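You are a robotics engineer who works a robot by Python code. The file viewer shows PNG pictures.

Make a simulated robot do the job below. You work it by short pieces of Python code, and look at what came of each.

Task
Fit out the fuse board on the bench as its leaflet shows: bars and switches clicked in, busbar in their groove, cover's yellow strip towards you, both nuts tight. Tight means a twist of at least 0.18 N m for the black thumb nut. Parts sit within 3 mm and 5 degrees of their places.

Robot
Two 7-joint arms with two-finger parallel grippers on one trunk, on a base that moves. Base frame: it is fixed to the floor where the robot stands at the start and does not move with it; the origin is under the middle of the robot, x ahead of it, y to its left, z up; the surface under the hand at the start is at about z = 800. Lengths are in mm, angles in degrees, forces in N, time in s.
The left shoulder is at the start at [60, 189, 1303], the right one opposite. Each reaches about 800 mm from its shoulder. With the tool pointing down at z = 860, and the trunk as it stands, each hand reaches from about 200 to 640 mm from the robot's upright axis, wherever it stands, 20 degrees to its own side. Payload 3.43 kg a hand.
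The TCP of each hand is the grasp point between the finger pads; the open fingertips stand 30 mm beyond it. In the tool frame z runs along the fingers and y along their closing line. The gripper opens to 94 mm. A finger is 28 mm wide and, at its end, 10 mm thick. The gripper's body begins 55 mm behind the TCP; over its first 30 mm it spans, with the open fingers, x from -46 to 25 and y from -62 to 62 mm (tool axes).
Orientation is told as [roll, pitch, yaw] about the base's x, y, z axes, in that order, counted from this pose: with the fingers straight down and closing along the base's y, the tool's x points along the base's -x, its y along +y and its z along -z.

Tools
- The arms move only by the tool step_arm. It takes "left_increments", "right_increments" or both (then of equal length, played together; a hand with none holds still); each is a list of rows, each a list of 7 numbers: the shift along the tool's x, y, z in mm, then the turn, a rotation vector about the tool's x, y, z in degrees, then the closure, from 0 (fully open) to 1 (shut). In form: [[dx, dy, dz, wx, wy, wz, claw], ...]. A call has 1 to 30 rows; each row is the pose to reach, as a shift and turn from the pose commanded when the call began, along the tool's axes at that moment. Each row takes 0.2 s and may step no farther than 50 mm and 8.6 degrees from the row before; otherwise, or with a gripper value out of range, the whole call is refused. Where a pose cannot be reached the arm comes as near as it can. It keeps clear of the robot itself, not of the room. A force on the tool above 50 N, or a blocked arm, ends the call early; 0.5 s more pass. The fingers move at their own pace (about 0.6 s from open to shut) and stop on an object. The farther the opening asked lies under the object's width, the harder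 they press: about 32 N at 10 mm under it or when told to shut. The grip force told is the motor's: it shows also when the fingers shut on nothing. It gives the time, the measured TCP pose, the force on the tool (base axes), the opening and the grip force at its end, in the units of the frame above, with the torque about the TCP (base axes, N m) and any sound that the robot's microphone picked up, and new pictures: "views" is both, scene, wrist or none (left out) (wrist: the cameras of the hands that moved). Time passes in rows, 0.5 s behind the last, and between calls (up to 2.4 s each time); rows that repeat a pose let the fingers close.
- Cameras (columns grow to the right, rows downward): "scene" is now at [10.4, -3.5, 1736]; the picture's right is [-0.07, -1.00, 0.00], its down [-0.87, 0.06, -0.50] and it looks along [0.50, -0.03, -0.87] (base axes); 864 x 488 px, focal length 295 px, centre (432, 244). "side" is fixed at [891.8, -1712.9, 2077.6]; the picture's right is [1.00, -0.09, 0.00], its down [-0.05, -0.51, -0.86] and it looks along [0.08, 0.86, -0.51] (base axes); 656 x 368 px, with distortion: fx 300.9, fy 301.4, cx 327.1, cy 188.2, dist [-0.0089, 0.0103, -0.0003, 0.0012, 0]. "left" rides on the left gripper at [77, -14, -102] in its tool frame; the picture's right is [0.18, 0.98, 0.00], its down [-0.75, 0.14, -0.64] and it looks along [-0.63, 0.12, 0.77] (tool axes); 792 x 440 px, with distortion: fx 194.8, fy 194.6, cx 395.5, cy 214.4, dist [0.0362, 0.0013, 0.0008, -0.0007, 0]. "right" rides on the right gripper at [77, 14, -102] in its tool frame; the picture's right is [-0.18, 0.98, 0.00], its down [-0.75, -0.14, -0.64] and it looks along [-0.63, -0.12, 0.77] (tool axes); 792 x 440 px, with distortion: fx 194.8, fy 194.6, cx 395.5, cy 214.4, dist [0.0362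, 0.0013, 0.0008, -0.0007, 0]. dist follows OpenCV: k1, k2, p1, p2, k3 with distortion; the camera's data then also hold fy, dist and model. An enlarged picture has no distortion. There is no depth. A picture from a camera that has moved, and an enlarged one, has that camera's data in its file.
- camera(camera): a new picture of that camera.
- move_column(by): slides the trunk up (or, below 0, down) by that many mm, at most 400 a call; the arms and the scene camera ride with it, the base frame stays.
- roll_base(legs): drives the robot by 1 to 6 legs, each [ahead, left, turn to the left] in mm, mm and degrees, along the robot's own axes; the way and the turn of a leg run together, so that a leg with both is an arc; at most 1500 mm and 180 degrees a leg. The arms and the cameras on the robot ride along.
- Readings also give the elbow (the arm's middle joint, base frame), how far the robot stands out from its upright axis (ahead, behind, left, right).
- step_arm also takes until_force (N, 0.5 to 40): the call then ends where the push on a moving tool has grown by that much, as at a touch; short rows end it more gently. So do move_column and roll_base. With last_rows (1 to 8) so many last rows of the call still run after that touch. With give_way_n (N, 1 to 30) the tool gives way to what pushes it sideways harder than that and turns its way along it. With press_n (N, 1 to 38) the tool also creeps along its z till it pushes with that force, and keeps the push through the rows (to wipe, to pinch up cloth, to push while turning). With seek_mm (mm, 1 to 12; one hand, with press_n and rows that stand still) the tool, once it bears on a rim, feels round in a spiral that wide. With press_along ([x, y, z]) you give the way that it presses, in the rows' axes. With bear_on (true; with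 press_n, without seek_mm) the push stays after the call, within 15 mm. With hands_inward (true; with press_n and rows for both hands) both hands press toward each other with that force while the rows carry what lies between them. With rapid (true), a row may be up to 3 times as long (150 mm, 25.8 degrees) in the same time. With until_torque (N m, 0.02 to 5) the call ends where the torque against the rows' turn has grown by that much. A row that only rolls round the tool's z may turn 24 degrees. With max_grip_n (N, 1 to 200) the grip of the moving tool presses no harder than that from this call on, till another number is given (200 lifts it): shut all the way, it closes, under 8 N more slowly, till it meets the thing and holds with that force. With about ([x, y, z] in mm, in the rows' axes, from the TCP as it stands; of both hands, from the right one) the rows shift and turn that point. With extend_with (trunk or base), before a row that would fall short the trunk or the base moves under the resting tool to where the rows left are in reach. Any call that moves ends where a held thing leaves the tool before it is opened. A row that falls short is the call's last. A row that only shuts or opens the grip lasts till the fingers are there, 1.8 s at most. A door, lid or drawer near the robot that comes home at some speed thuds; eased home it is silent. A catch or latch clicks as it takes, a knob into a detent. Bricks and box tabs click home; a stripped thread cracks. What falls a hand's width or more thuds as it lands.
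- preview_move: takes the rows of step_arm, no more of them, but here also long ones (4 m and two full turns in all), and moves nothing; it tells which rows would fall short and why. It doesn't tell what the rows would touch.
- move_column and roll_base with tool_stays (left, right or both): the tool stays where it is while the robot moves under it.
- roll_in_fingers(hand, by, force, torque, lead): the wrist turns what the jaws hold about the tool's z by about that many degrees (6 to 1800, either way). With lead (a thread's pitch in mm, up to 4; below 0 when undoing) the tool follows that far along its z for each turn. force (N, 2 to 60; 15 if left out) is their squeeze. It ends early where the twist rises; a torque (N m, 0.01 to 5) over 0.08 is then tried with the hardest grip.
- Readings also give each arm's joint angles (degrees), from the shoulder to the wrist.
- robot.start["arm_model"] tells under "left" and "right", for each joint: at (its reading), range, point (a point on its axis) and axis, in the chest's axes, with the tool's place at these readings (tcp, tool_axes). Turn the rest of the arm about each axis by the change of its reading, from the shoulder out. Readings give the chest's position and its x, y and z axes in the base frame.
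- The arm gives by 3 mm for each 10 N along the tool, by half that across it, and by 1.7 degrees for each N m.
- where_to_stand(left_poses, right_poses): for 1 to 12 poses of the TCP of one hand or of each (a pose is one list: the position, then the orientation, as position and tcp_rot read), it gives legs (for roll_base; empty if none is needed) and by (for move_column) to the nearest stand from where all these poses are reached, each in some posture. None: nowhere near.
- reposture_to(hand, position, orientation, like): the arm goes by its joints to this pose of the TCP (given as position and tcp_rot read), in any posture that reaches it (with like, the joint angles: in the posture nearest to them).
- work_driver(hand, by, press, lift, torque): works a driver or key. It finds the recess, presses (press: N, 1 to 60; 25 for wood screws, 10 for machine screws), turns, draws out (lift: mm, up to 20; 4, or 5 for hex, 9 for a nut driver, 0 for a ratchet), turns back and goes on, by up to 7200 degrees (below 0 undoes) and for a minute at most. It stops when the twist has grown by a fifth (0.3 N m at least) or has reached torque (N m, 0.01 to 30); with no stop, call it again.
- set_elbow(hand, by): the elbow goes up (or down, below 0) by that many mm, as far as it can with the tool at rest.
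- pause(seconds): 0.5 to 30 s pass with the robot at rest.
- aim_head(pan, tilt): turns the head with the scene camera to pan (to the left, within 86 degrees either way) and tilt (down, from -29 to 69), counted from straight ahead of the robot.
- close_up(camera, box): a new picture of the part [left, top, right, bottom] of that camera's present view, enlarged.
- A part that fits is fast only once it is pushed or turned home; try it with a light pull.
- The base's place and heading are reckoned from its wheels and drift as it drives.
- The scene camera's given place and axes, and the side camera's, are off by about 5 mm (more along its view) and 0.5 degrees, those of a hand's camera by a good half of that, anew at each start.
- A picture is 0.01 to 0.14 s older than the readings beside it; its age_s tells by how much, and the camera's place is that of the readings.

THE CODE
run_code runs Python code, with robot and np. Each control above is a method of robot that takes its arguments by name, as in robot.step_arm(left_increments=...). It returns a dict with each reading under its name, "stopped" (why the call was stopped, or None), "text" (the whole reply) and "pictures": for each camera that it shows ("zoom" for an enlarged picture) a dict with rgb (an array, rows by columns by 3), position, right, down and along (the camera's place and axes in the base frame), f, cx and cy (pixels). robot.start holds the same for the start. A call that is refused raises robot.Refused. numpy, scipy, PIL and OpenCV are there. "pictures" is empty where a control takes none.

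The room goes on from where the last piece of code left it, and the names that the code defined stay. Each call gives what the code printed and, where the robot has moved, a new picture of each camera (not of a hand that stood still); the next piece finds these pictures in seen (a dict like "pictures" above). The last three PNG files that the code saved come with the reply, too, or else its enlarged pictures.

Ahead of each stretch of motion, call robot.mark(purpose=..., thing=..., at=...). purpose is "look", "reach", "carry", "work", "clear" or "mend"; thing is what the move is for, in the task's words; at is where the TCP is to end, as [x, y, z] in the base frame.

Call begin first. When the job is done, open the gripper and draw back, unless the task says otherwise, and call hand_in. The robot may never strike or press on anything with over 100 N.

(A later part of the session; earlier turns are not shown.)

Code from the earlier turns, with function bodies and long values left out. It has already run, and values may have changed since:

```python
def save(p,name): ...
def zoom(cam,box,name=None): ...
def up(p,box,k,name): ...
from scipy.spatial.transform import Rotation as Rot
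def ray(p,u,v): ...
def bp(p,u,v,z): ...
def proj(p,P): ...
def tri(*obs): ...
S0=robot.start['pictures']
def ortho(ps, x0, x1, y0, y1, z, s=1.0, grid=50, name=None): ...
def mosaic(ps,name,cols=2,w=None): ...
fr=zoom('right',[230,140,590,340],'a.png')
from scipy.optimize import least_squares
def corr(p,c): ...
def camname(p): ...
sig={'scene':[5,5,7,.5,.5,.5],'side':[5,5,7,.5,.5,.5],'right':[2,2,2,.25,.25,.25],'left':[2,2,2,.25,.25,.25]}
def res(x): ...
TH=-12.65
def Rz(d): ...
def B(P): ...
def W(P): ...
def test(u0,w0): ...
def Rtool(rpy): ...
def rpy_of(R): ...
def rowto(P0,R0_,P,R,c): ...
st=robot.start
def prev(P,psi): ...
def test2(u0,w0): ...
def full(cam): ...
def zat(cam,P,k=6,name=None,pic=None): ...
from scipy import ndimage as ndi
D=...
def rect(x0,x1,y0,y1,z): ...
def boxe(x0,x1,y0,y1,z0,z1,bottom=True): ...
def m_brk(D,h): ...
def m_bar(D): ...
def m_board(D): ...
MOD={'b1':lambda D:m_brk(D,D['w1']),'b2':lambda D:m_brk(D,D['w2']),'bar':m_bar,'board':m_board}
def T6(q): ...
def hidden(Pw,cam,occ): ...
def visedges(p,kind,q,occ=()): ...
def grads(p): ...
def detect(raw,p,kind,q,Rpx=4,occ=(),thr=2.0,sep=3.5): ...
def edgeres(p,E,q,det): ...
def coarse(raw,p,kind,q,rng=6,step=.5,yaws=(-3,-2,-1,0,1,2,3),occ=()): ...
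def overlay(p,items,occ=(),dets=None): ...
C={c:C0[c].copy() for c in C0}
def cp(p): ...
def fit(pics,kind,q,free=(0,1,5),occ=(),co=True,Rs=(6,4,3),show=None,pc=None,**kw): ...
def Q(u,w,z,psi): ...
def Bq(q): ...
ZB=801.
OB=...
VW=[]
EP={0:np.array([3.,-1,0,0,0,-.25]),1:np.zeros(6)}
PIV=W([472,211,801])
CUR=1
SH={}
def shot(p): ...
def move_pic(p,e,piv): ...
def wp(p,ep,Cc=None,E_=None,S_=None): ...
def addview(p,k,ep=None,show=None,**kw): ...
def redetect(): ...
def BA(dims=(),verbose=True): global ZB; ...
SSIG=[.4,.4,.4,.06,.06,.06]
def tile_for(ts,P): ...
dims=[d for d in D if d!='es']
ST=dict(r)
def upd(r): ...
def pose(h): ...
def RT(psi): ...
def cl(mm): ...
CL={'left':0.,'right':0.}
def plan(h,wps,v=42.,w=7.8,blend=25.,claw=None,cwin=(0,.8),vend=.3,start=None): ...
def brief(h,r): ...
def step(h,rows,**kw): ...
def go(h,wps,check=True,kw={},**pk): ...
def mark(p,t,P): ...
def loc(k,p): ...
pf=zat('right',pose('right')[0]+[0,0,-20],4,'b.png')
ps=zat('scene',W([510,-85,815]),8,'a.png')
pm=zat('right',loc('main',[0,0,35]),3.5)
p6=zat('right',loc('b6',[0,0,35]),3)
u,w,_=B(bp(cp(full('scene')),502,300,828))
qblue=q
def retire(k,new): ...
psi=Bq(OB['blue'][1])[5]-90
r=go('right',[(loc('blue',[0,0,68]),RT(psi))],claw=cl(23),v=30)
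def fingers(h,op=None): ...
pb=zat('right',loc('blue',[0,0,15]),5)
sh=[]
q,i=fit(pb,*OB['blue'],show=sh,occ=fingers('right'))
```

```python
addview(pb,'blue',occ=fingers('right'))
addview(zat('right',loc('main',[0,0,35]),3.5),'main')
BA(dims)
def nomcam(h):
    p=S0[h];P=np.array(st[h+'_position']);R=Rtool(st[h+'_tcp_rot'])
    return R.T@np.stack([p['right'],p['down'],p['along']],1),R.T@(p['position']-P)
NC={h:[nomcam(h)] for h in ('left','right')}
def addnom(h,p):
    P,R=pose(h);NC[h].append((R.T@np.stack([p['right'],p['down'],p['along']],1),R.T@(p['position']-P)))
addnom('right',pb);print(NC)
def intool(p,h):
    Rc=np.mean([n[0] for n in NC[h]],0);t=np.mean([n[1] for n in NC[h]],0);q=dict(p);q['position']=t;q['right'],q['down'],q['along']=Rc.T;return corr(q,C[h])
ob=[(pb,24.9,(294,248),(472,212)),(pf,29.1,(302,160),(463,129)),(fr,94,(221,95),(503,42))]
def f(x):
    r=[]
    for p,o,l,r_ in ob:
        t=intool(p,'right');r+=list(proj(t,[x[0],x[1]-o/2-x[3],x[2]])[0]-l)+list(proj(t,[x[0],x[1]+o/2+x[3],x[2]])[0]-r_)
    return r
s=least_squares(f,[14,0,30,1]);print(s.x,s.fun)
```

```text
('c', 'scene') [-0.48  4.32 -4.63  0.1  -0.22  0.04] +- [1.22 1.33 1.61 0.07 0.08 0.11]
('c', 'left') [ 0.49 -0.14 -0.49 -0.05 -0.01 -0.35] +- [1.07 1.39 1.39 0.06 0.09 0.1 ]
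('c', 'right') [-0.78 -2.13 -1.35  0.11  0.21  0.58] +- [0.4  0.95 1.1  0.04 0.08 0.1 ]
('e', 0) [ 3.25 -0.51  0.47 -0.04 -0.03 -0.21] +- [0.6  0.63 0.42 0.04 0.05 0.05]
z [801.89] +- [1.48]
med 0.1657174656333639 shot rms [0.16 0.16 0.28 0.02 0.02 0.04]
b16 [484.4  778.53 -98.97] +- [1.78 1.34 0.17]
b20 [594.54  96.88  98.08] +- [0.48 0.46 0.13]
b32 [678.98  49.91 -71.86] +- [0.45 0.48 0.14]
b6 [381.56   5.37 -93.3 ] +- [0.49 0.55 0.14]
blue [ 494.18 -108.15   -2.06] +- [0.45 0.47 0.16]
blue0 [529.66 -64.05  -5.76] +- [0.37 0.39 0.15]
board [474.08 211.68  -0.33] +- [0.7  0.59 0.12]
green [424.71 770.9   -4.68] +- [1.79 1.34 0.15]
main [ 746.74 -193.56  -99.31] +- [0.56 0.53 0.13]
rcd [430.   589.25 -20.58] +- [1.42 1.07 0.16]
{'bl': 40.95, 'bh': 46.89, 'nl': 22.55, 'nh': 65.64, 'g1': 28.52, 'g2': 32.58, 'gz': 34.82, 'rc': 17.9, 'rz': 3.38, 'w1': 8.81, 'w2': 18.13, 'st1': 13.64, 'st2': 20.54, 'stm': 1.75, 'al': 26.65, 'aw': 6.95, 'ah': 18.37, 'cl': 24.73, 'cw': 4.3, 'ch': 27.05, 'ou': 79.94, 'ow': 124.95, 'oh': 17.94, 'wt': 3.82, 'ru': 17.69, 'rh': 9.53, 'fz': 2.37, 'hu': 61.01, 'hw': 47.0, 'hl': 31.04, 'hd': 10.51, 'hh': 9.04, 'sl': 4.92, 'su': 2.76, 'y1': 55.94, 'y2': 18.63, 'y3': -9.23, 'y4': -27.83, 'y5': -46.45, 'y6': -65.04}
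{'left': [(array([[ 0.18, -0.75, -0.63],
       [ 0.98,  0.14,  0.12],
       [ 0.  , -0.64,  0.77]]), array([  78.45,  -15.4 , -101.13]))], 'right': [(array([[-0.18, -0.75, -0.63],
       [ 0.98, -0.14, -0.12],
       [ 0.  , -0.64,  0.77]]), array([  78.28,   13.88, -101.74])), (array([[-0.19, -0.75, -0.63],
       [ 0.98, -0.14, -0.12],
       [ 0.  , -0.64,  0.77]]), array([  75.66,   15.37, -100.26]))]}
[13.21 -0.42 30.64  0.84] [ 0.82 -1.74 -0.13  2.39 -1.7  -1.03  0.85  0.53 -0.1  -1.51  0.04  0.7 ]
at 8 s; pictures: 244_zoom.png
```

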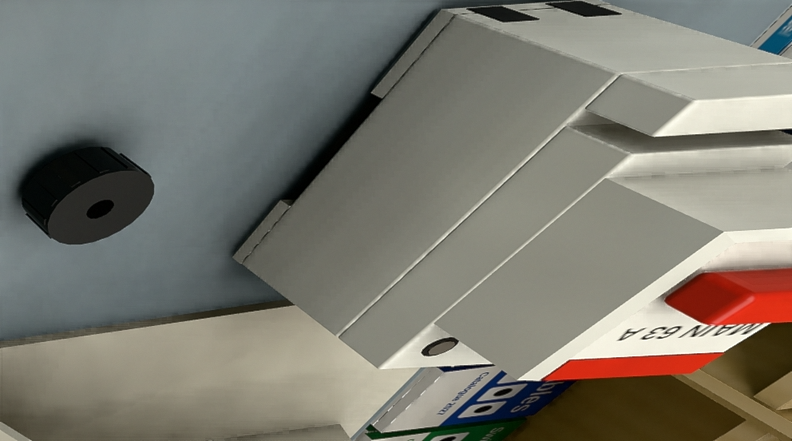

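```python
with np.printoptions(precision=4):
    for h in NC:
        for n in NC[h]: print(h,Rot.from_matrix(n[0]).as_euler('ZXZ',degrees=True),n[1])
print([ (k,np.round(v,2)) for k,v in SH.items()])
```

```text
left [-100.5866   40.0836  179.9724] [  78.4535  -15.4    -101.1268]
right [-79.3649  39.9719 179.9035] [  78.2777   13.8776 -101.7395]
right [-79.3087  39.9414 179.9585] [  75.659    15.3726 -100.2647]
[(('right', np.float64(330.0), np.float64(-264.0), np.float64(1240.0), np.float64(0.18), np.float64(0.98), np.float64(0.0)), array([ 0.22,  0.15, -0.14, -0.04, -0.  , -0.02])), (('left', np.float64(559.0), np.float64(471.0), np.float64(1215.0), np.float64(0.04), np.float64(1.0), np.float64(-0.0)), array([ 0.05,  0.11, -0.21,  0.03, -0.  ,  0.03])), (('scene', np.float64(10.0), np.float64(-4.0), np.float64(1736.0), np.float64(-0.07), np.float64(-1.0), np.float64(0.0)), array([-0.18, -0.05, -0.01, -0.  ,  0.02, -0.01])), (('scene', np.float64(222.0), np.float64(87.0), np.float64(1736.0), np.float64(-0.28), np.float64(-0.96), np.float64(0.0)), array([ 0.12,  0.02,  0.02,  0.  , -0.  ,  0.01])), (('right', np.float64(477.0), np.float64(-236.0), np.float64(1240.0), np.float64(0.4), np.float64(0.92), np.float64(-0.0)), array([-0.29, -0.19,  0.03,  0.01,  0.01,  0.04])), (('left', np.float64(254.0), np.float64(446.0), np.float64(1214.0), np.float64(-0.18), np.float64(0.98), np.float64(0.0)), array([-0.04, -0.11,  0.23, -0.04, -0.01, -0.01])), (('right', np.float64(539.0), np.float64(-110.0), np.float64(987.0), np.float64(0.88), np.float64(-0.48), np.float64(-0.0)), array([-0.1 , -0.24, -0.5 , -0.02, -0.06, -0.09])), (('scene', np.float64(222.0), np.float64(88.0), np.float64(1736.0), np.float64(-0.28), np.float64(-0.96), np.float64(0.0)), array([ 0.04, -0.01, -0.01, -0.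  , -0.02,  0.  ])), (('right', np.float64(493.0), np.float64(-144.0), np.float64(971.0), np.float64(0.9), np.float64(-0.43), np.float64(0.0)), array([ 0.19,  0.31,  0.59, -0.01, -0.  ,  0.05]))]
at 8 s; pictures: none, as the robot has not moved
```

```python
RC={'right':Rot.from_euler('ZXZ',[-79.4,40,180],degrees=True).as_matrix(),'left':Rot.from_euler('ZXZ',[-100.6,40,180],degrees=True).as_matrix()}
TC={'right':np.array([77,14.4,-102.]),'left':np.array([77,-14.4,-102.])}
def intool(p,h,c=None):
    q=dict(p);q['position']=TC[h];q['right'],q['down'],q['along']=RC[h].T;return corr(q,C[h] if c is None else c)
def toolpose(p):
    h=p['cam'];U,_,Vt=np.linalg.svd(np.stack([p['right'],p['down'],p['along']],1));R=U@Vt@RC[h].T;return p['position']-R@TC[h],R
def pose(h): return toolpose(full(h))
FM={}
def fingercal(h,ob):
    def f(x):
        r=[]
        for p,o,l,r_ in ob:
            t=intool(p,h);r+=list(proj(t,[x[0],x[1]-o/2-x[3],x[2]])[0]-l)+list(proj(t,[x[0],x[1]+o/2+x[3],x[2]])[0]-r_)
        return r
    s=least_squares(f,[14,0,30,1]);t=intool(ob[0][0],h);FM[h]=np.stack([t['right'],t['down'],t['along']])@(s.x[:3]-t['position']);print(s.x,s.fun)
fingercal('right',ob)
def fingerres(h,c):
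    t=intool({},h,c);return (t['position']+np.stack([t['right'],t['down'],t['along']],1)@FM[h]-[13.4,0,29.8])/[.6,.15,.5]
def BA(dims=(),verbose=True,only=None):
    global ZB
    blocks={};x0=[];sg=[];mu=[]
    def add(n,v,s,m): 
        blocks[n]=slice(len(x0),len(x0)+len(v));x0.extend(v);sg.extend(s);mu.extend(m)
    for c in {v['p']['cam'] for v in VW}: add(('c',c),C[c],sig[c],np.zeros(6))
    for e in EP:
        if e!=CUR: add(('e',e),EP[e],[20,20,1,.08,.08,2],np.zeros(6))
    for s in {shot(v['p']) for v in VW}: add(('s',s),SH.get(s,np.zeros(6)),SSIG,np.zeros(6))
    ks={v['k'] for v in VW}
    for k in ks: add(('o',k),OB[k][1][[0,1,5]],[50,50,20],OB[k][1][[0,1,5]])
    add('z',[ZB],[10],[800])
    for d in dims: add(('d',d),[D[d]],[1.],[D[d]])
    x0=np.array(x0,float);sg=np.array(sg,float);mu=np.array(mu,float)
    def rv(v,x,Es):
        p=v['p'];q=np.zeros(6);q[[0,1,5]]=x[blocks['o',v['k']]];q[2]=x[blocks['z']][0]
        pc=corr(p,x[blocks['c',p['cam']]]);pc=move_pic(pc,x[blocks['s',v['sh']]],pc['position'])
        if v['ep']!=CUR: pc=move_pic(pc,x[blocks['e',v['ep']]],PIV)
        return edgeres(pc,Es[OB[v['k']][0]],q,v['det'])
    def getE(x):
        Dd=dict(D);Dd.update({d:x[blocks['d',d]][0] for d in dims});return {kd:MOD[kd](Dd)[0] for kd in {OB[k][0] for k in ks}}
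    for v in VW: v['sh']=shot(v['p'])
    x=x0.copy()
    for it in range(7):
        H=np.diag(1/sg**2);g=(x-mu)/sg**2;Es=getE(x);Ed={};allr=[]
        for d in dims: 
            xx=x.copy();xx[blocks['d',d]]+=1e-3;Ed[d]=getE(xx)
        for h in FM:
            b=blocks['c',h];r=fingerres(h,x[b]);J=np.array([(fingerres(h,x[b]+e*1e-3)-r)/1e-3 for e in np.eye(6)]).T;H[b,b]+=J.T@J;g[b]+=J.T@r
        for v in VW:
            r=rv(v,x,Es);v['r']=r
            if not len(r): continue
            bl=[('c',v['p']['cam']),('s',v['sh']),('o',v['k']),'z']+([('e',v['ep'])] if v['ep']!=CUR else [])
            ids=[i for b in bl for i in range(blocks[b].start,blocks[b].stop)];J=[]
            for i in ids:
                xx=x.copy();xx[i]+=1e-3;J.append((rv(v,xx,Es)-r)/1e-3)
            kd=OB[v['k']][0]
            for d in dims:
                if np.abs(Ed[d][kd]-Es[kd]).max()>0: ids.append(blocks['d',d].start);J.append((rv(v,x,Ed[d])-r)/1e-3)
            J=np.array(J).T;sc=[8,4,2,1,1,1,1,1][it];w=1/(1+(r/sc)**2)/0.8**2
            H[np.ix_(ids,ids)]+=J.T@(J*w[:,None]);g[ids]+=J.T@(w*r);allr+=list(r)
        x-=np.linalg.solve(H,g)
    sd=np.sqrt(np.diag(np.linalg.inv(H)));ZB=float(x[blocks['z']][0])
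    for n,b in blocks.items():
        if n[0]=='c': C[n[1]]=x[b]
        if n[0]=='e': EP[n[1]]=x[b]
        if n[0]=='s': SH[n[1]]=x[b]
        if n[0]=='d': D[n[1]]=float(x[b][0])
        if n[0]=='o': q=np.zeros(6);q[[0,1,5]]=x[b];q[2]=ZB;OB[n[1]]=(OB[n[1]][0],q)
        if verbose and n[0] in ('cez' if only is None else 'cz'): print(n,x[b],'+-',sd[b])
    if verbose:
        print('med',np.median(np.abs(allr)),'shot rms',np.sqrt(np.mean([x[b]**2 for n,b in blocks.items() if n[0]=='s'],0)),'last',SH[VW[-1]['sh']])
        for k in sorted(only or ks): print(k,Bq(OB[k][1])[[0,1,5]],'+-',sd[blocks['o',k]])
        if dims and only is None: print({d:round(D[d],2) for d in dims})
BA(dims,only=['blue','board'])
q,i=fit(pb,*OB['blue'],occ=fingers('right'),co=False);print(Bq(q),B(pose('right')[0]))
psi=Bq(q)[5]-90
mark('reach','blue bar',loc(q,[0,0,49.5]))
r=go('right',[(loc(q,[0,0,49.5]),RT(psi))],claw=cl(19),v=20)
```

```text
[13.12 -0.55 29.6   0.84] [ 0.83 -1.72 -0.13  2.38 -1.69 -1.02  0.85  0.52 -0.12 -1.49  0.02  0.68]
('c', 'scene') [-0.72  4.46 -4.31  0.12 -0.22  0.04] +- [1.2  1.18 1.19 0.07 0.08 0.11]
('c', 'left') [ 0.65 -0.12 -0.23 -0.05 -0.01 -0.35] +- [1.04 1.14 1.02 0.06 0.09 0.1 ]
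('c', 'right') [-0.33 -2.4  -1.33  0.1   0.21  0.58] +- [0.21 0.41 0.42 0.04 0.08 0.09]
z [801.75] +- [0.67]
med 0.16564977900456568 shot rms [0.16 0.19 0.28 0.02 0.02 0.04] last [ 0.1   0.4   0.59 -0.    0.    0.05]
blue [ 494.54 -107.98   -2.06] +- [0.34 0.43 0.16]
board [474.33 211.86  -0.33] +- [0.67 0.55 0.12]
[ 494.54 -108.12  801.75    0.      0.     -2.11] [ 495.03 -108.63  869.49]
right t 8.9 pos [ 495.05 -108.13  850.41] rot [ -0.24   0.26 -91.79] F [ 0.47 -0.71  0.6 ] T [ 0.01 -0.02 -0.01] open 19.9 grip 0.1 | stop: None | ["right joints allow a turn about the tool's z of: [250.0, -360.0]"]
at 9 s; pictures: scene, right, side
```

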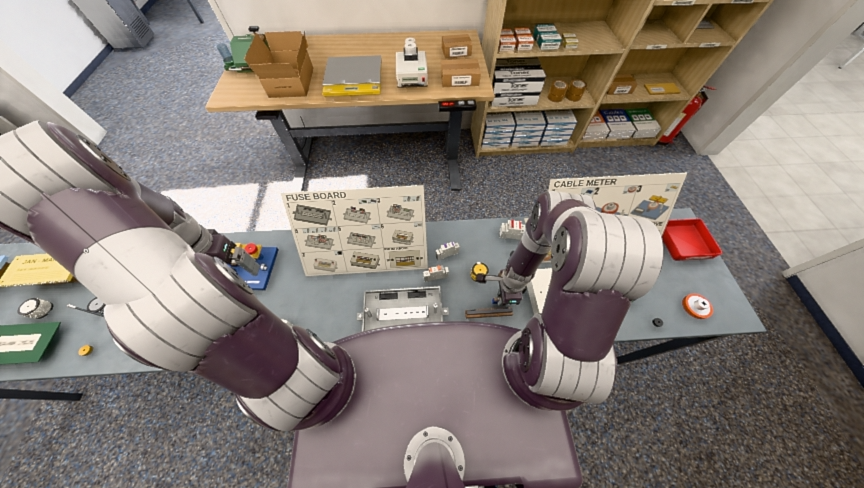

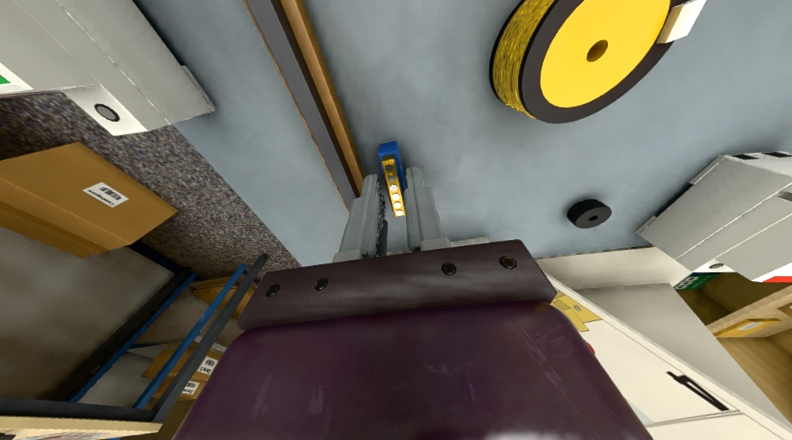

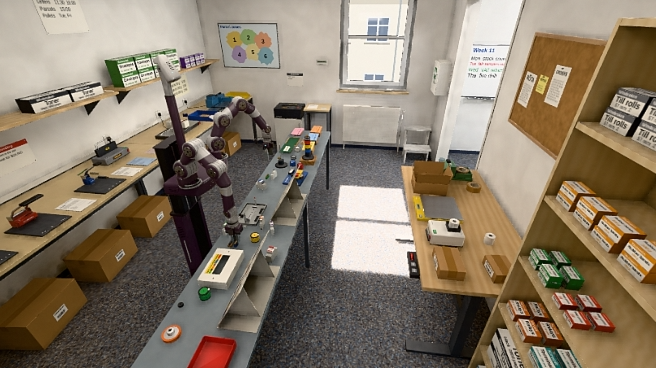

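```python
pb2=zat('right',loc('blue',[0,0,15]),5);print(Bq(addview(pb2,'blue',occ=fingers('right'))[0]))
r=step('right',[[0,-0.4,-0.5,0,0,0,1.0]])
pb3=zat('right',loc('blue',[0,0,15]),5)
def rel(q,tp):
    P,R=tp;Ro,t=T6(q);return R.T@Ro,R.T@(t-P)
def absq(g,tp):
    P,R=tp;return np.r_[P+R@g[1],Rot.from_matrix(R@g[0]).as_euler('xyz',degrees=True)]
sh=[];q,i=fit(pb3,*OB['blue'],show=sh,occ=fingers('right'),rng=2);print(Bq(q),i)
q6,i=fit(pb3,'bar',q,free=range(6),co=False,show=sh,occ=fingers('right'));print(Bq(q6),i);mosaic([pb3,sh[0]],'a.png')
G=rel(q,toolpose(pb3));print(G[1])
```

```text
[ 494.98 -107.18  801.75    0.      0.     -2.04]
right t 9.4 pos [ 495.06 -107.37  851.98] rot [  0.36   0.17 -91.73] F [-0.28 -0.58 -0.7 ] T [ 0.01 -0.01  0.01] open 7.8 grip 32.1 | stop: None | ["right joints allow a turn about the tool's z of: [250.0, -360.0]"]
[ 495.17 -107.57  801.75    0.      0.     -1.83] (12, 0.2)
[ 495.25 -106.9   801.37    1.42   -0.31   -1.94] (13, 0.28)
[-0.35 -0.19 50.23]
at 9 s; pictures: scene, right, side, a.png
```

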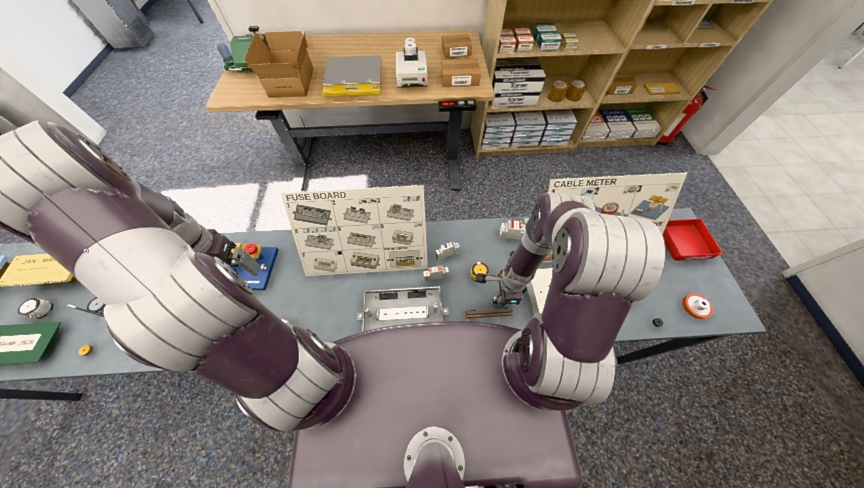

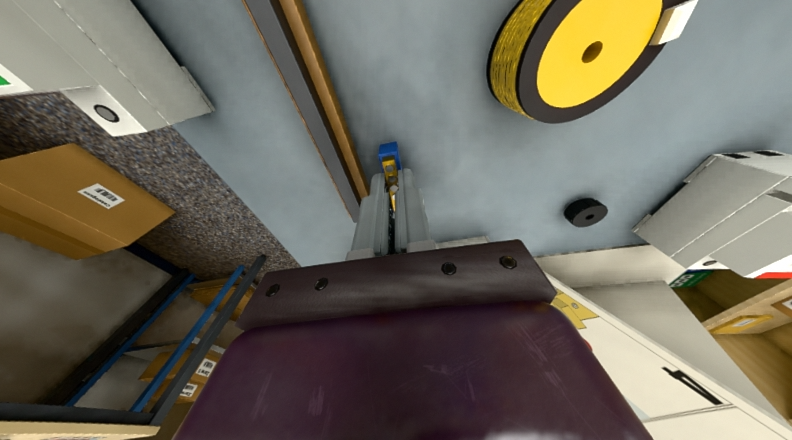

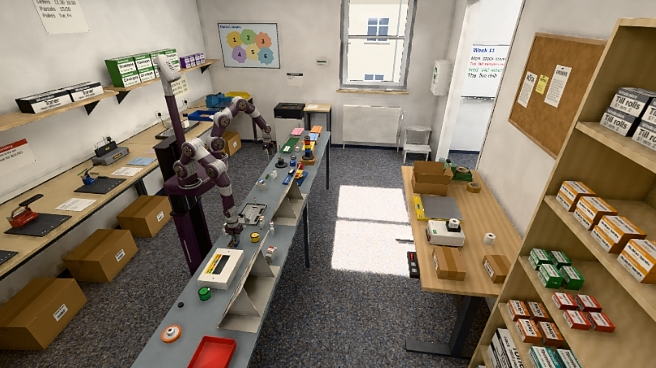

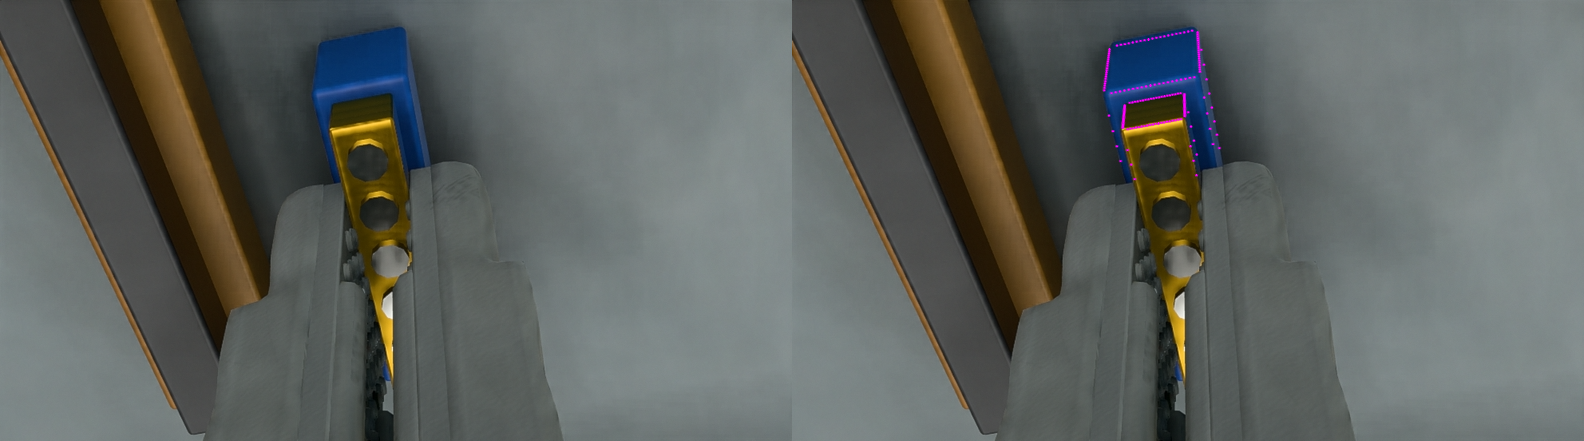

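```python
SSIG=[.6,.6,.6,.2,.2,.2]
def toolfor(G,q):
    Ro,t=T6(q);R=Ro@G[0].T;return t-R@G[1],R
def onboard(x,y,z,psi=0): return np.r_[loc('board',[x,y,z]),0,0,OB['board'][1][5]+psi]
def inboard(q):
    Rb,tb=T6(OB['board'][1]);R,t=T6(q);return np.r_[Rb.T@(t-tb),Rot.from_matrix(Rb.T@R).as_euler('xyz',degrees=True)]
P,R=pose('right');Rl=RT(Bq(q)[5]-90);G=(Rl.T@T6(q)[0],G[1])
Pt,Rt=toolfor(G,onboard(D['hu'],D['hw'],17))
up=lambda P,z:np.array([P[0],P[1],z])
mark('carry','blue bar',Pt-[0,0,14])
r=go('right',[(up(P,925),Rl),(up(P*.8+Pt*.2,955),Rl),(up(P*.12+Pt*.88,955),Rt),(up(Pt,915),Rt),(Pt,Rt)],start=(P,Rl))
def tilesfor(cam,ks,k=4,occ=(),nmax=7,pc=None):
    p=full(cam);pc=wp(p,CUR);H,Wd=p['rgb'].shape[:2];pts=[]
    for kk in ks:
        for i,uv in visedges(pc,*OB[kk],occ=occ): pts+=list(uv[::2])
    pts=np.array(pts);out=[];a_=Wd/k/2;b_=H/k/2
    while len(pts)>10 and len(out)<nmax:
        cs=np.array([[u,v] for u in np.linspace(a_,Wd-a_,25) for v in np.linspace(b_,H-b_,25)])
        ins=(np.abs(pts[None]-cs[:,None])<[a_*.93,b_*.93]).all(-1);j=ins.sum(1).argmax()
        if ins[j].sum()<8: break
        u,v=cs[j];t=zoom(cam,[int(u-a_),int(v-b_),int(u+a_),int(v+b_)]);t['cam']=cam;out.append(t);pts=pts[~ins[j]]
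    return out
def occs(ks): return [(T6(OB[k][1]),MOD[OB[k][0]](D)[1]) for k in ks]
def vpose(h,ks,held=None,k=4,show=None,keep=True,nmax=7):
    occ=fingers(h)
    if held: occ=occ+[(T6(absq(held[1],pose(h))),MOD[held[0]](D)[1]+np.array([-1,1]*3)*.7)]
    ts=tilesfor(h,ks,k,occ+occs(ks),nmax);s_=shot(ts[0]);SH[s_]=SH.get(s_,np.zeros(6));Es={kk:MOD[OB[kk][0]](D)[0] for kk in ks}
    for t in ts: grads(t)
    for Rp,fs in [(14,5),(8,3),(4,1.5),(3,1)]:
        dd=[(t,kk,detect(t,wp(t,CUR),*OB[kk],Rp,occ+occs([x for x in ks if x!=kk]))) for t in ts for kk in ks]
        f=lambda x:np.concatenate([edgeres(wp(t,CUR,S_={s_:x}),Es[kk],OB[kk][1],d) for t,kk,d in dd if d]+[x/SSIG])
        s=least_squares(f,SH[s_],loss='cauchy',f_scale=fs);SH[s_]=s.x
    if keep:
        for t,kk,d in dd:
            if len(d)>=2 and abs(OB[kk][1][2]-ZB)<.01: VW.append(dict(p=t,k=kk,ep=CUR,det=d,occ=occ))
    if show is not None: show+=[overlay(wp(t,CUR),[OB[kk] for kk in ks],occ+occs(ks)) for t in ts]
    print('vpose',s.x,'n',sum(len(d[2]) for d in dd),'med',round(float(np.median(np.abs(s.fun))),2))
    return tpose(ts[0])
def tpose(p): return toolpose(move_pic(p,SH.get(shot(p),np.zeros(6)),corr(p,C[p['cam']])['position']))
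sh=[];tp=vpose('right',['board','b20'],('bar',G),show=sh);mosaic(sh,'a.png')
ph=zat('right',absq(G,tp)[:3]+[0,0,10],5);sh=[]
q,i=fit(ph,'bar',absq(G,tp),pc=[wp(ph,CUR)],co=False,occ=fingers('right'));print(inboard(absq(G,tp)),inboard(q),i)
mosaic([ph,overlay(wp(ph,CUR),[('bar',q),OB['board']],fingers('right'))],'b.png')
```

```text
right t 13.1 pos [537.48 258.45 868.27] rot [  0.16   0.14 -90.31] F [ 0.44  0.3  -0.8 ] T [0.01 0.01 0.02] open 7.8 grip 32.2 | stop: None | ["right joints allow a turn about the tool's z of: [30.0, -310.0]"]
vpose [-0.09 -0.44 -0.04  0.06  0.22 -0.09] n 44 med 0.25
[62.12 46.31 16.31  0.14  0.07 -0.07] [62.25 46.61 16.31  0.14  0.07  0.16] (10, 0.21)
at 13 s; pictures: scene, right, side, a.png, b.png
```

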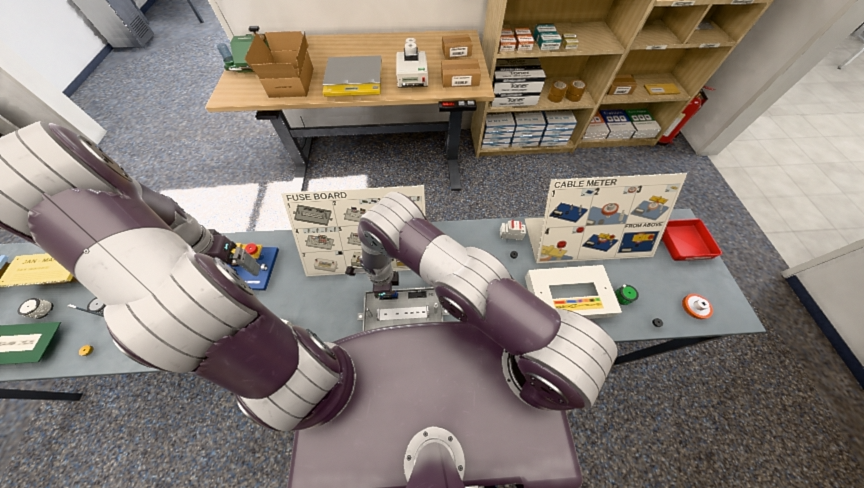

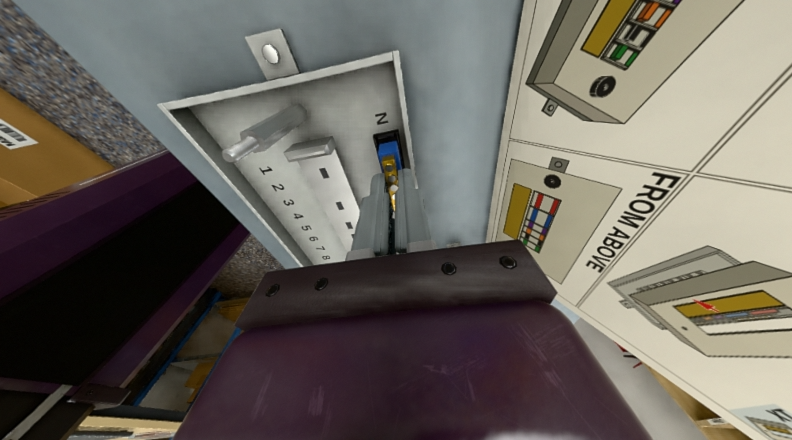

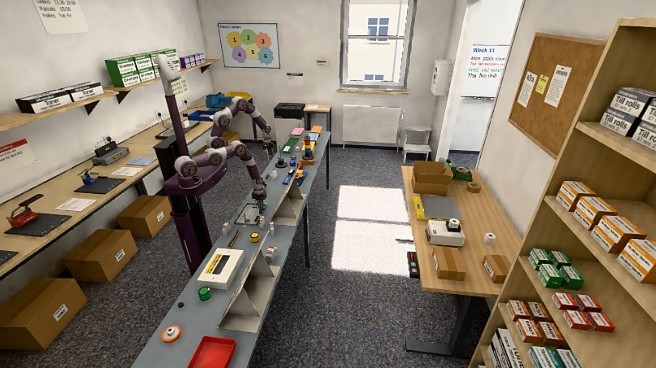

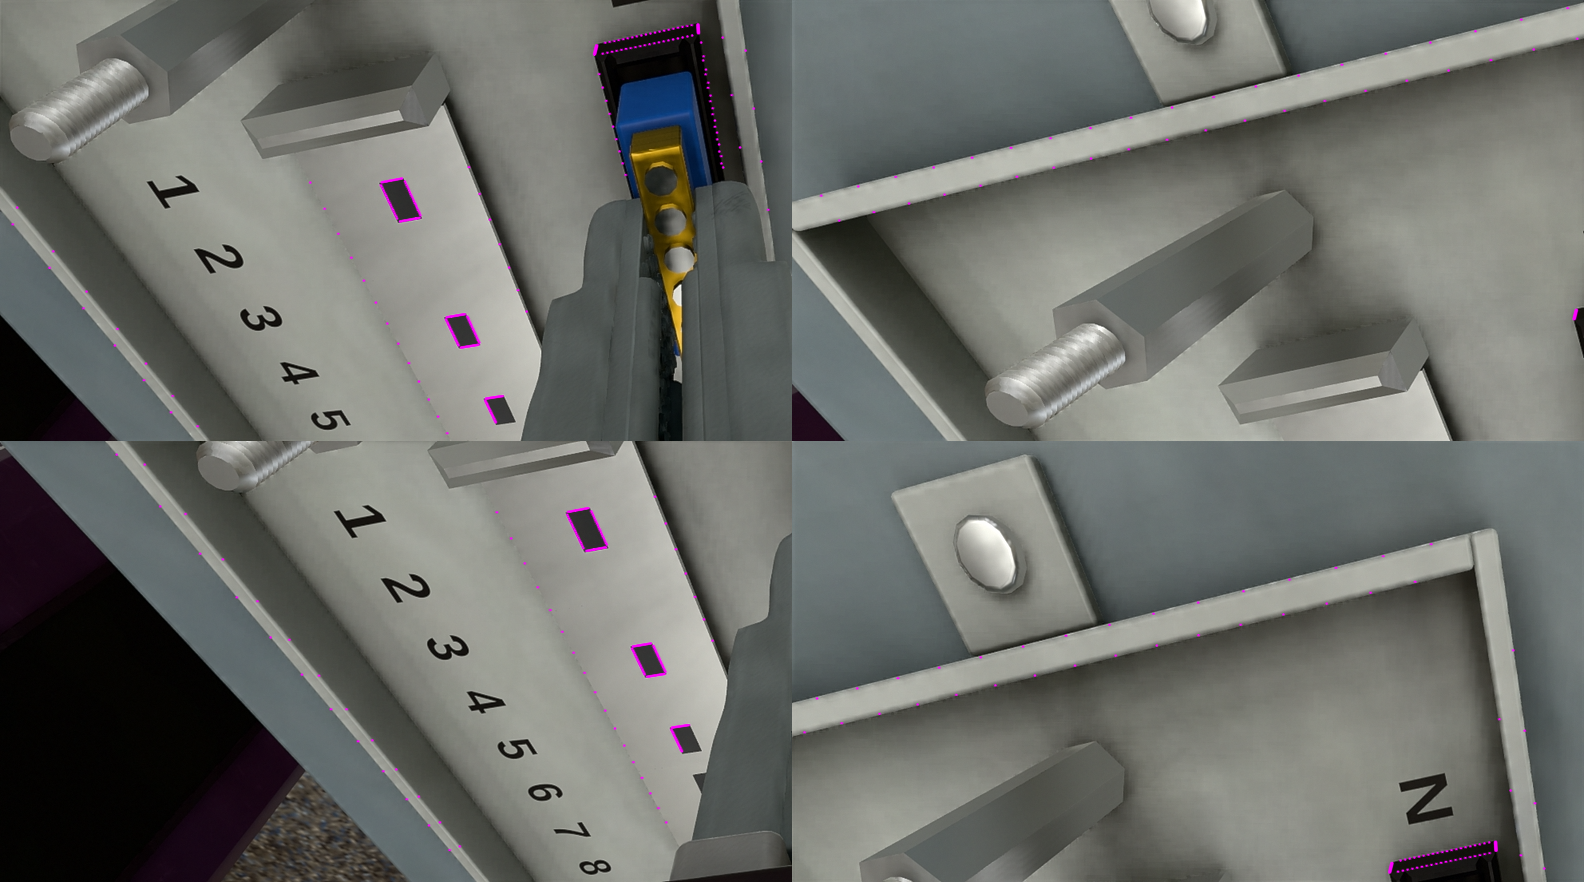

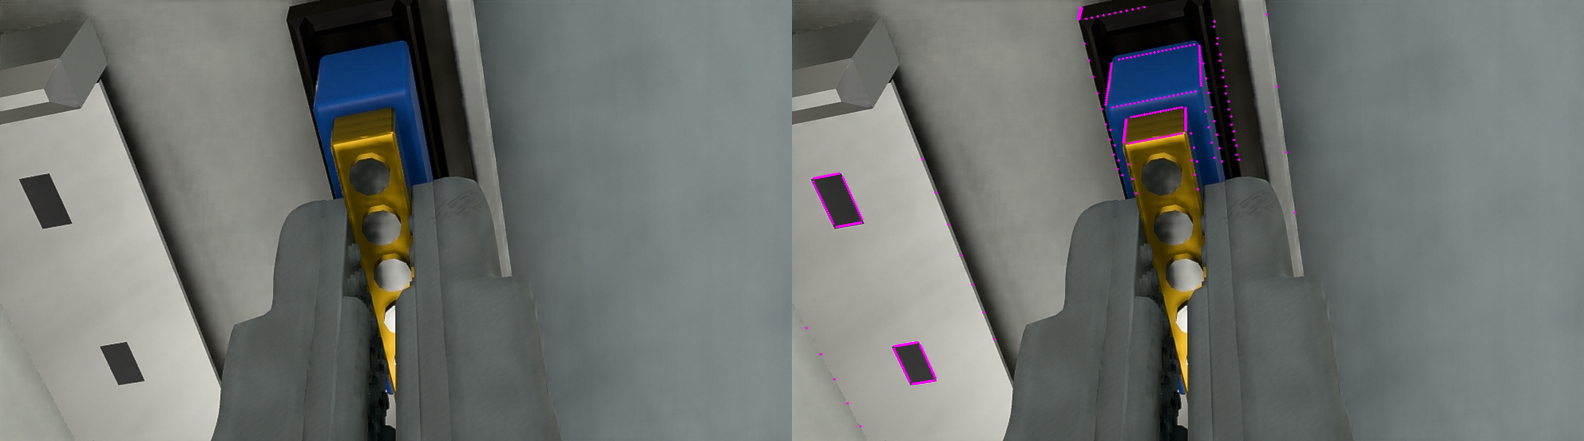

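```python
BA(dims,only=['board'])
tp=tpose(ph);q,i=fit(ph,'bar',absq(G,tp),pc=[wp(ph,CUR)],co=False,occ=fingers('right'));G=rel(q,tp);print(inboard(q),D['hu'],D['hw'])
w1=toolfor(G,onboard(D['hu'],D['hw'],12));w2=toolfor(G,onboard(D['hu'],D['hw'],0))
mark('carry','blue bar',w2[0]+[0,0,3])
r=go('right',[w1,w2],start=tp,v=2.5,blend=1,vend=1,kw=dict(until_force=6))
def look(h,ks,kind,G,name='a.png',k=4,free=(0,1,5),dz=10,keep=True):
    tp=vpose(h,ks,(kind,G),keep=keep);ph=zat(h,absq(G,tp)[:3]+[0,0,dz],k)
    q,i=fit(ph,kind,absq(G,tp),pc=[wp(ph,CUR)],co=False,occ=fingers(h)+occs([x for x in ks if x!='board']),free=free,Rs=(8,5,3));print('expected',inboard(absq(G,tp)),'seen',inboard(q),i)
    mosaic([ph,overlay(wp(ph,CUR),[(kind,q)]+[OB[x] for x in ks],fingers(h)+occs(ks)+[(T6(q),MOD[kind](D)[1])])],name)
    return tp,q
tp,q=look('right',['board'],'bar',G,k=5,dz=0)
```

```text
('c', 'scene') [-1.24  4.19 -3.99  0.1  -0.18  0.04] +- [1.18 1.25 1.19 0.13 0.13 0.15]
('c', 'left') [ 0.7   0.05  0.18 -0.02 -0.02 -0.28] +- [0.97 0.96 0.92 0.13 0.13 0.14]
('c', 'right') [-0.15 -2.32 -1.26  0.09  0.18  0.5 ] +- [0.26 0.46 0.44 0.08 0.1  0.1 ]
z [801.59] +- [0.65]
med 0.16801887677459068 shot rms [0.19 0.24 0.29 0.06 0.06 0.07] last [-0.1  -0.14 -0.07  0.03  0.11 -0.1 ]
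board [474.57 212.04  -0.32] +- [0.49 0.53 0.09]
[62.26 46.63 16.39  0.15 -0.05  0.12] 61.00464201448069 46.98995376421263
right t 15.1 pos [535.31 259.57 858.45] rot [  0.13   0.09 -90.39] F [ 0.86  0.29 -0.9 ] T [ 0.02 -0.01  0.02] open 7.8 grip 31.5 | stop: stopped in row 8 (right hand): the force on the tool changed by as much as was asked; the commanded pose now lies on the row's line, as far along as the tool got | ["right joints allow a turn about the tool's z of: [30.0, -310.0]", 'heard: snap', "stopped in row 8 (right hand): the force on the tool changed by as much as was asked; the commanded pose now lies on the row's line, as far along as the tool got"]
vpose [ 0.37 -1.35 -1.25  0.08  0.01 -0.03] n 34 med 0.19
expected [61.08 46.8   5.27  0.17 -0.1   0.1 ] seen [60.99 46.82  5.27  0.17 -0.1  -0.2 ] (12, 0.22)
at 15 s; pictures: scene, right, side, a.png
```

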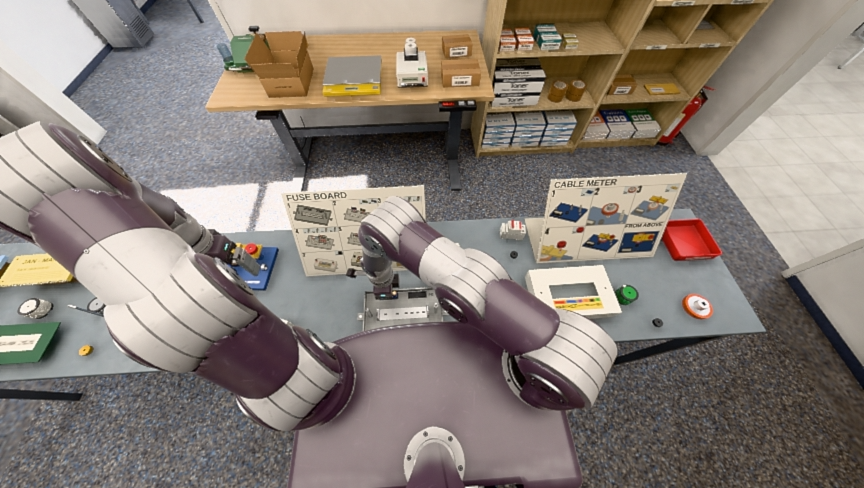

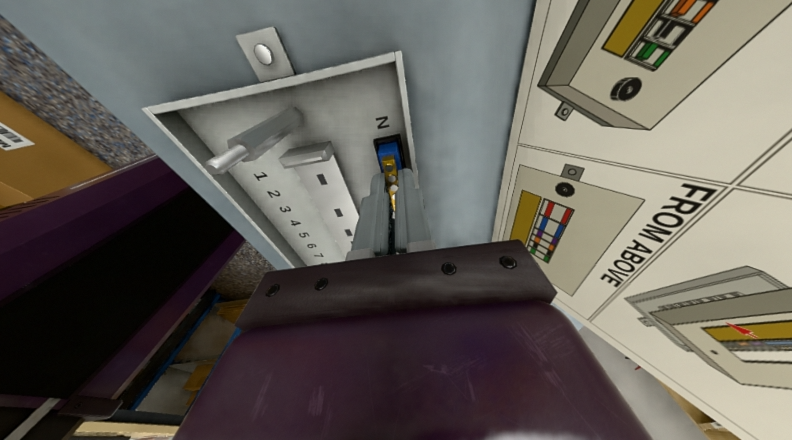

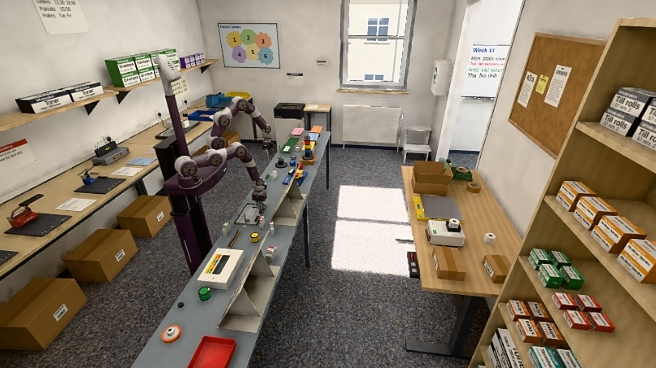

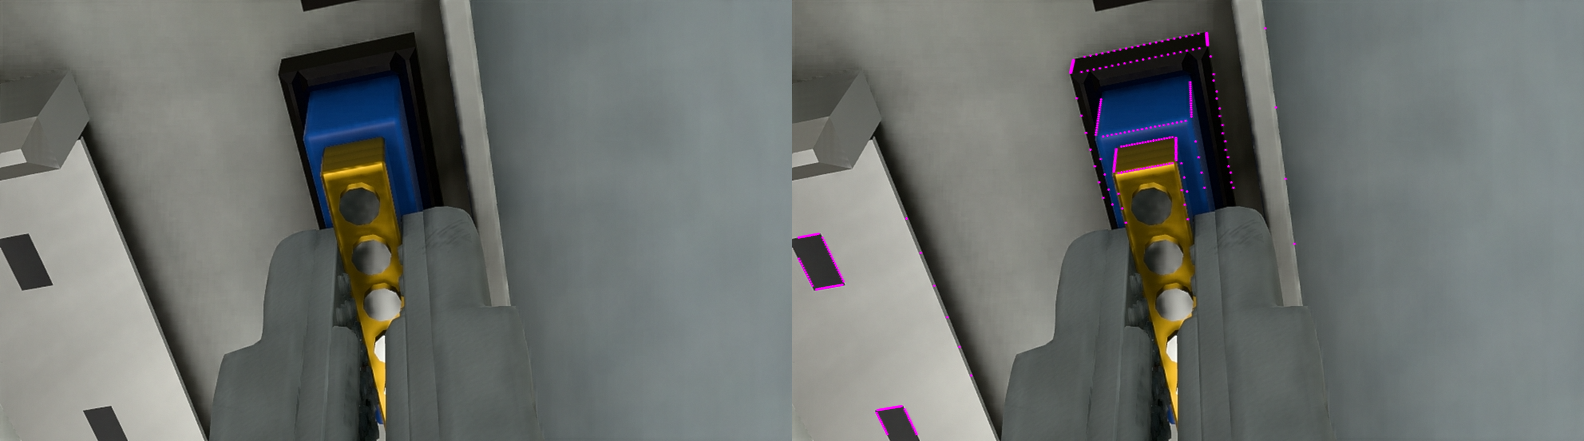

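```python
mark('work','blue bar',tp[0])
r=step('right',[[0,0,z,0,0,0,1] for z in (1.5,3,4)])
tp1=vpose('right',['board'],('bar',G),keep=False);print(inboard(absq(G,tp1)))
r=step('right',[[0,0,z,0,0,0,1] for z in (-2.5,-4.5,-5.5)])
tp,q=look('right',['board'],'bar',G,k=5,dz=0,keep=False)
```

```text
right t 15.7 pos [535.28 259.54 858.38] rot [  0.11   0.07 -90.39] F [-0.03 -2.16  9.2 ] T [-0.    0.02  0.  ] open 7.8 grip 31.7 | stop: None | ["right joints allow a turn about the tool's z of: [30.0, -310.0]"]
vpose [ 0.4  -1.28 -1.18  0.08  0.   -0.03] n 34 med 0.15
[61.08 46.81  5.28  0.14 -0.09  0.11]
right t 16.5 pos [535.31 259.51 858.42] rot [  0.12   0.11 -90.39] F [ 1.34  0.4  -6.8 ] T [ 0.03 -0.01 -0.02] open 7.8 grip 31.7 | stop: None | ["right joints allow a turn about the tool's z of: [30.0, -310.0]"]
vpose [ 0.37 -1.25 -1.21  0.07  0.01 -0.02] n 34 med 0.18
expected [61.08 46.82  5.3   0.18 -0.09  0.12] seen [61.   46.84  5.3   0.18 -0.09 -0.19] (12, 0.36)
at 17 s; pictures: scene, side, a.png
```

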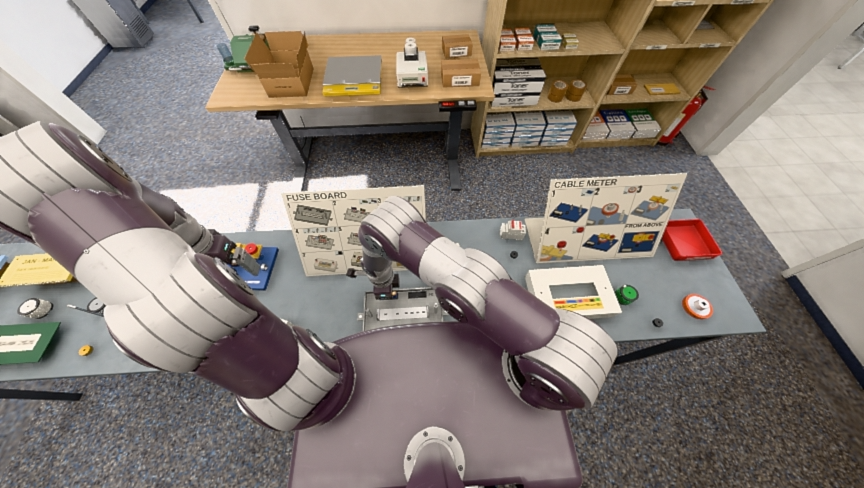

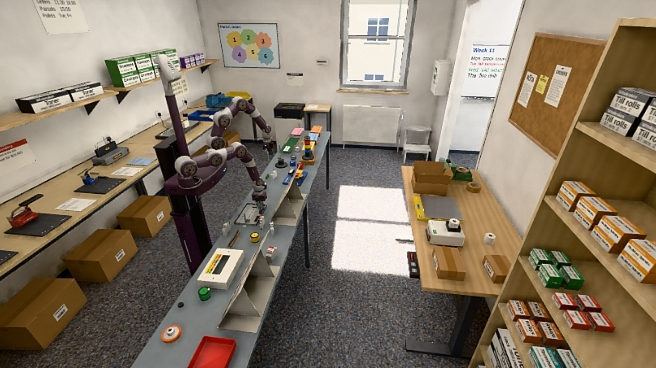

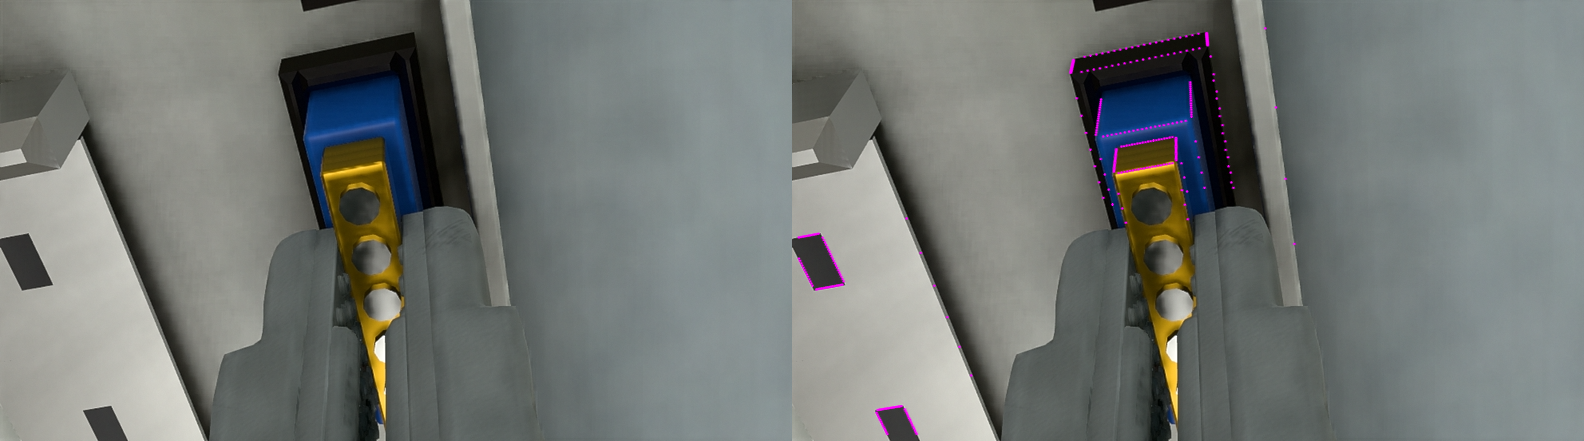

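```python
retire('blue','blue1');OB['blue']=('bar',q)
s1=zat('scene',W([720,-262,1000]),4.5);s2=zat('side',W([720,-262,1000]),5)
mosaic([s1,s2],'a.png')
```

```text
at 17 s; pictures: a.png
```

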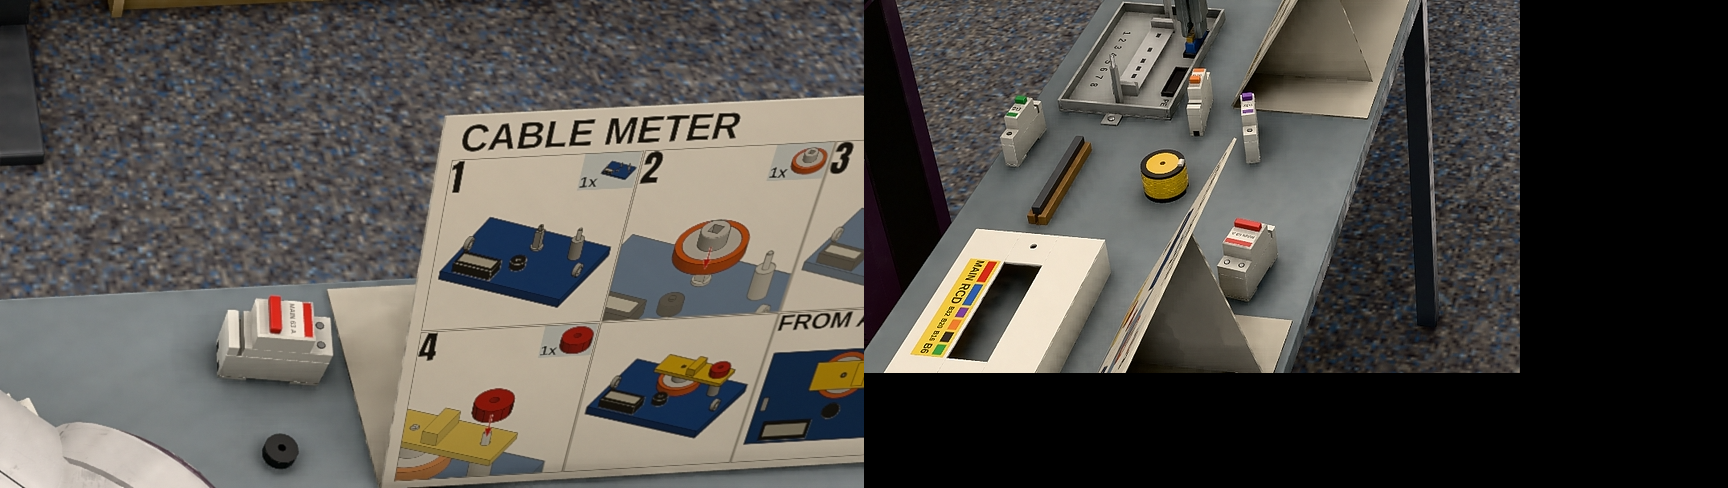

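```python
for c in S0: S0[c]['cam']=c
print(B(tri((cp(s1),444,115),(cp(s2),371,138))[0]), B(bp(cp(s1),328,289,ZB)),B(bp(cp(s1),381,487,ZB)))
sf=cp(full('scene'));s0=wp(S0['scene'],0);r0=wp(S0['right'],0)
print('leaf1 TL',B(tri((s0,310,127.5),(sf,281,193),(r0,784,326))[0]),'TR',B(tri((s0,432,140),(sf,423,185))[0]), B(bp(sf,427,269,ZB)),B(bp(sf,306,276,ZB)))
sp=zat('side',W([480,960,900]),10,'a.png')
print(B(bp(cp(sp),328,280,ZB)))
gp=zat('side',pose('right')[0]+[0,0,130],6,'b.png')
```

```text
[ 774.96 -258.25 1065.75] [ 817.05 -261.44  801.59] [ 627.19 -260.91  801.59]
leaf1 TL [ 777.55  541.91 1064.97] TR [ 792.21  124.72 1053.51] [629.09 126.75 801.59] [630.61 544.69 801.59]
[474.89 959.16 801.59]
at 17 s; pictures: a.png, b.png
```

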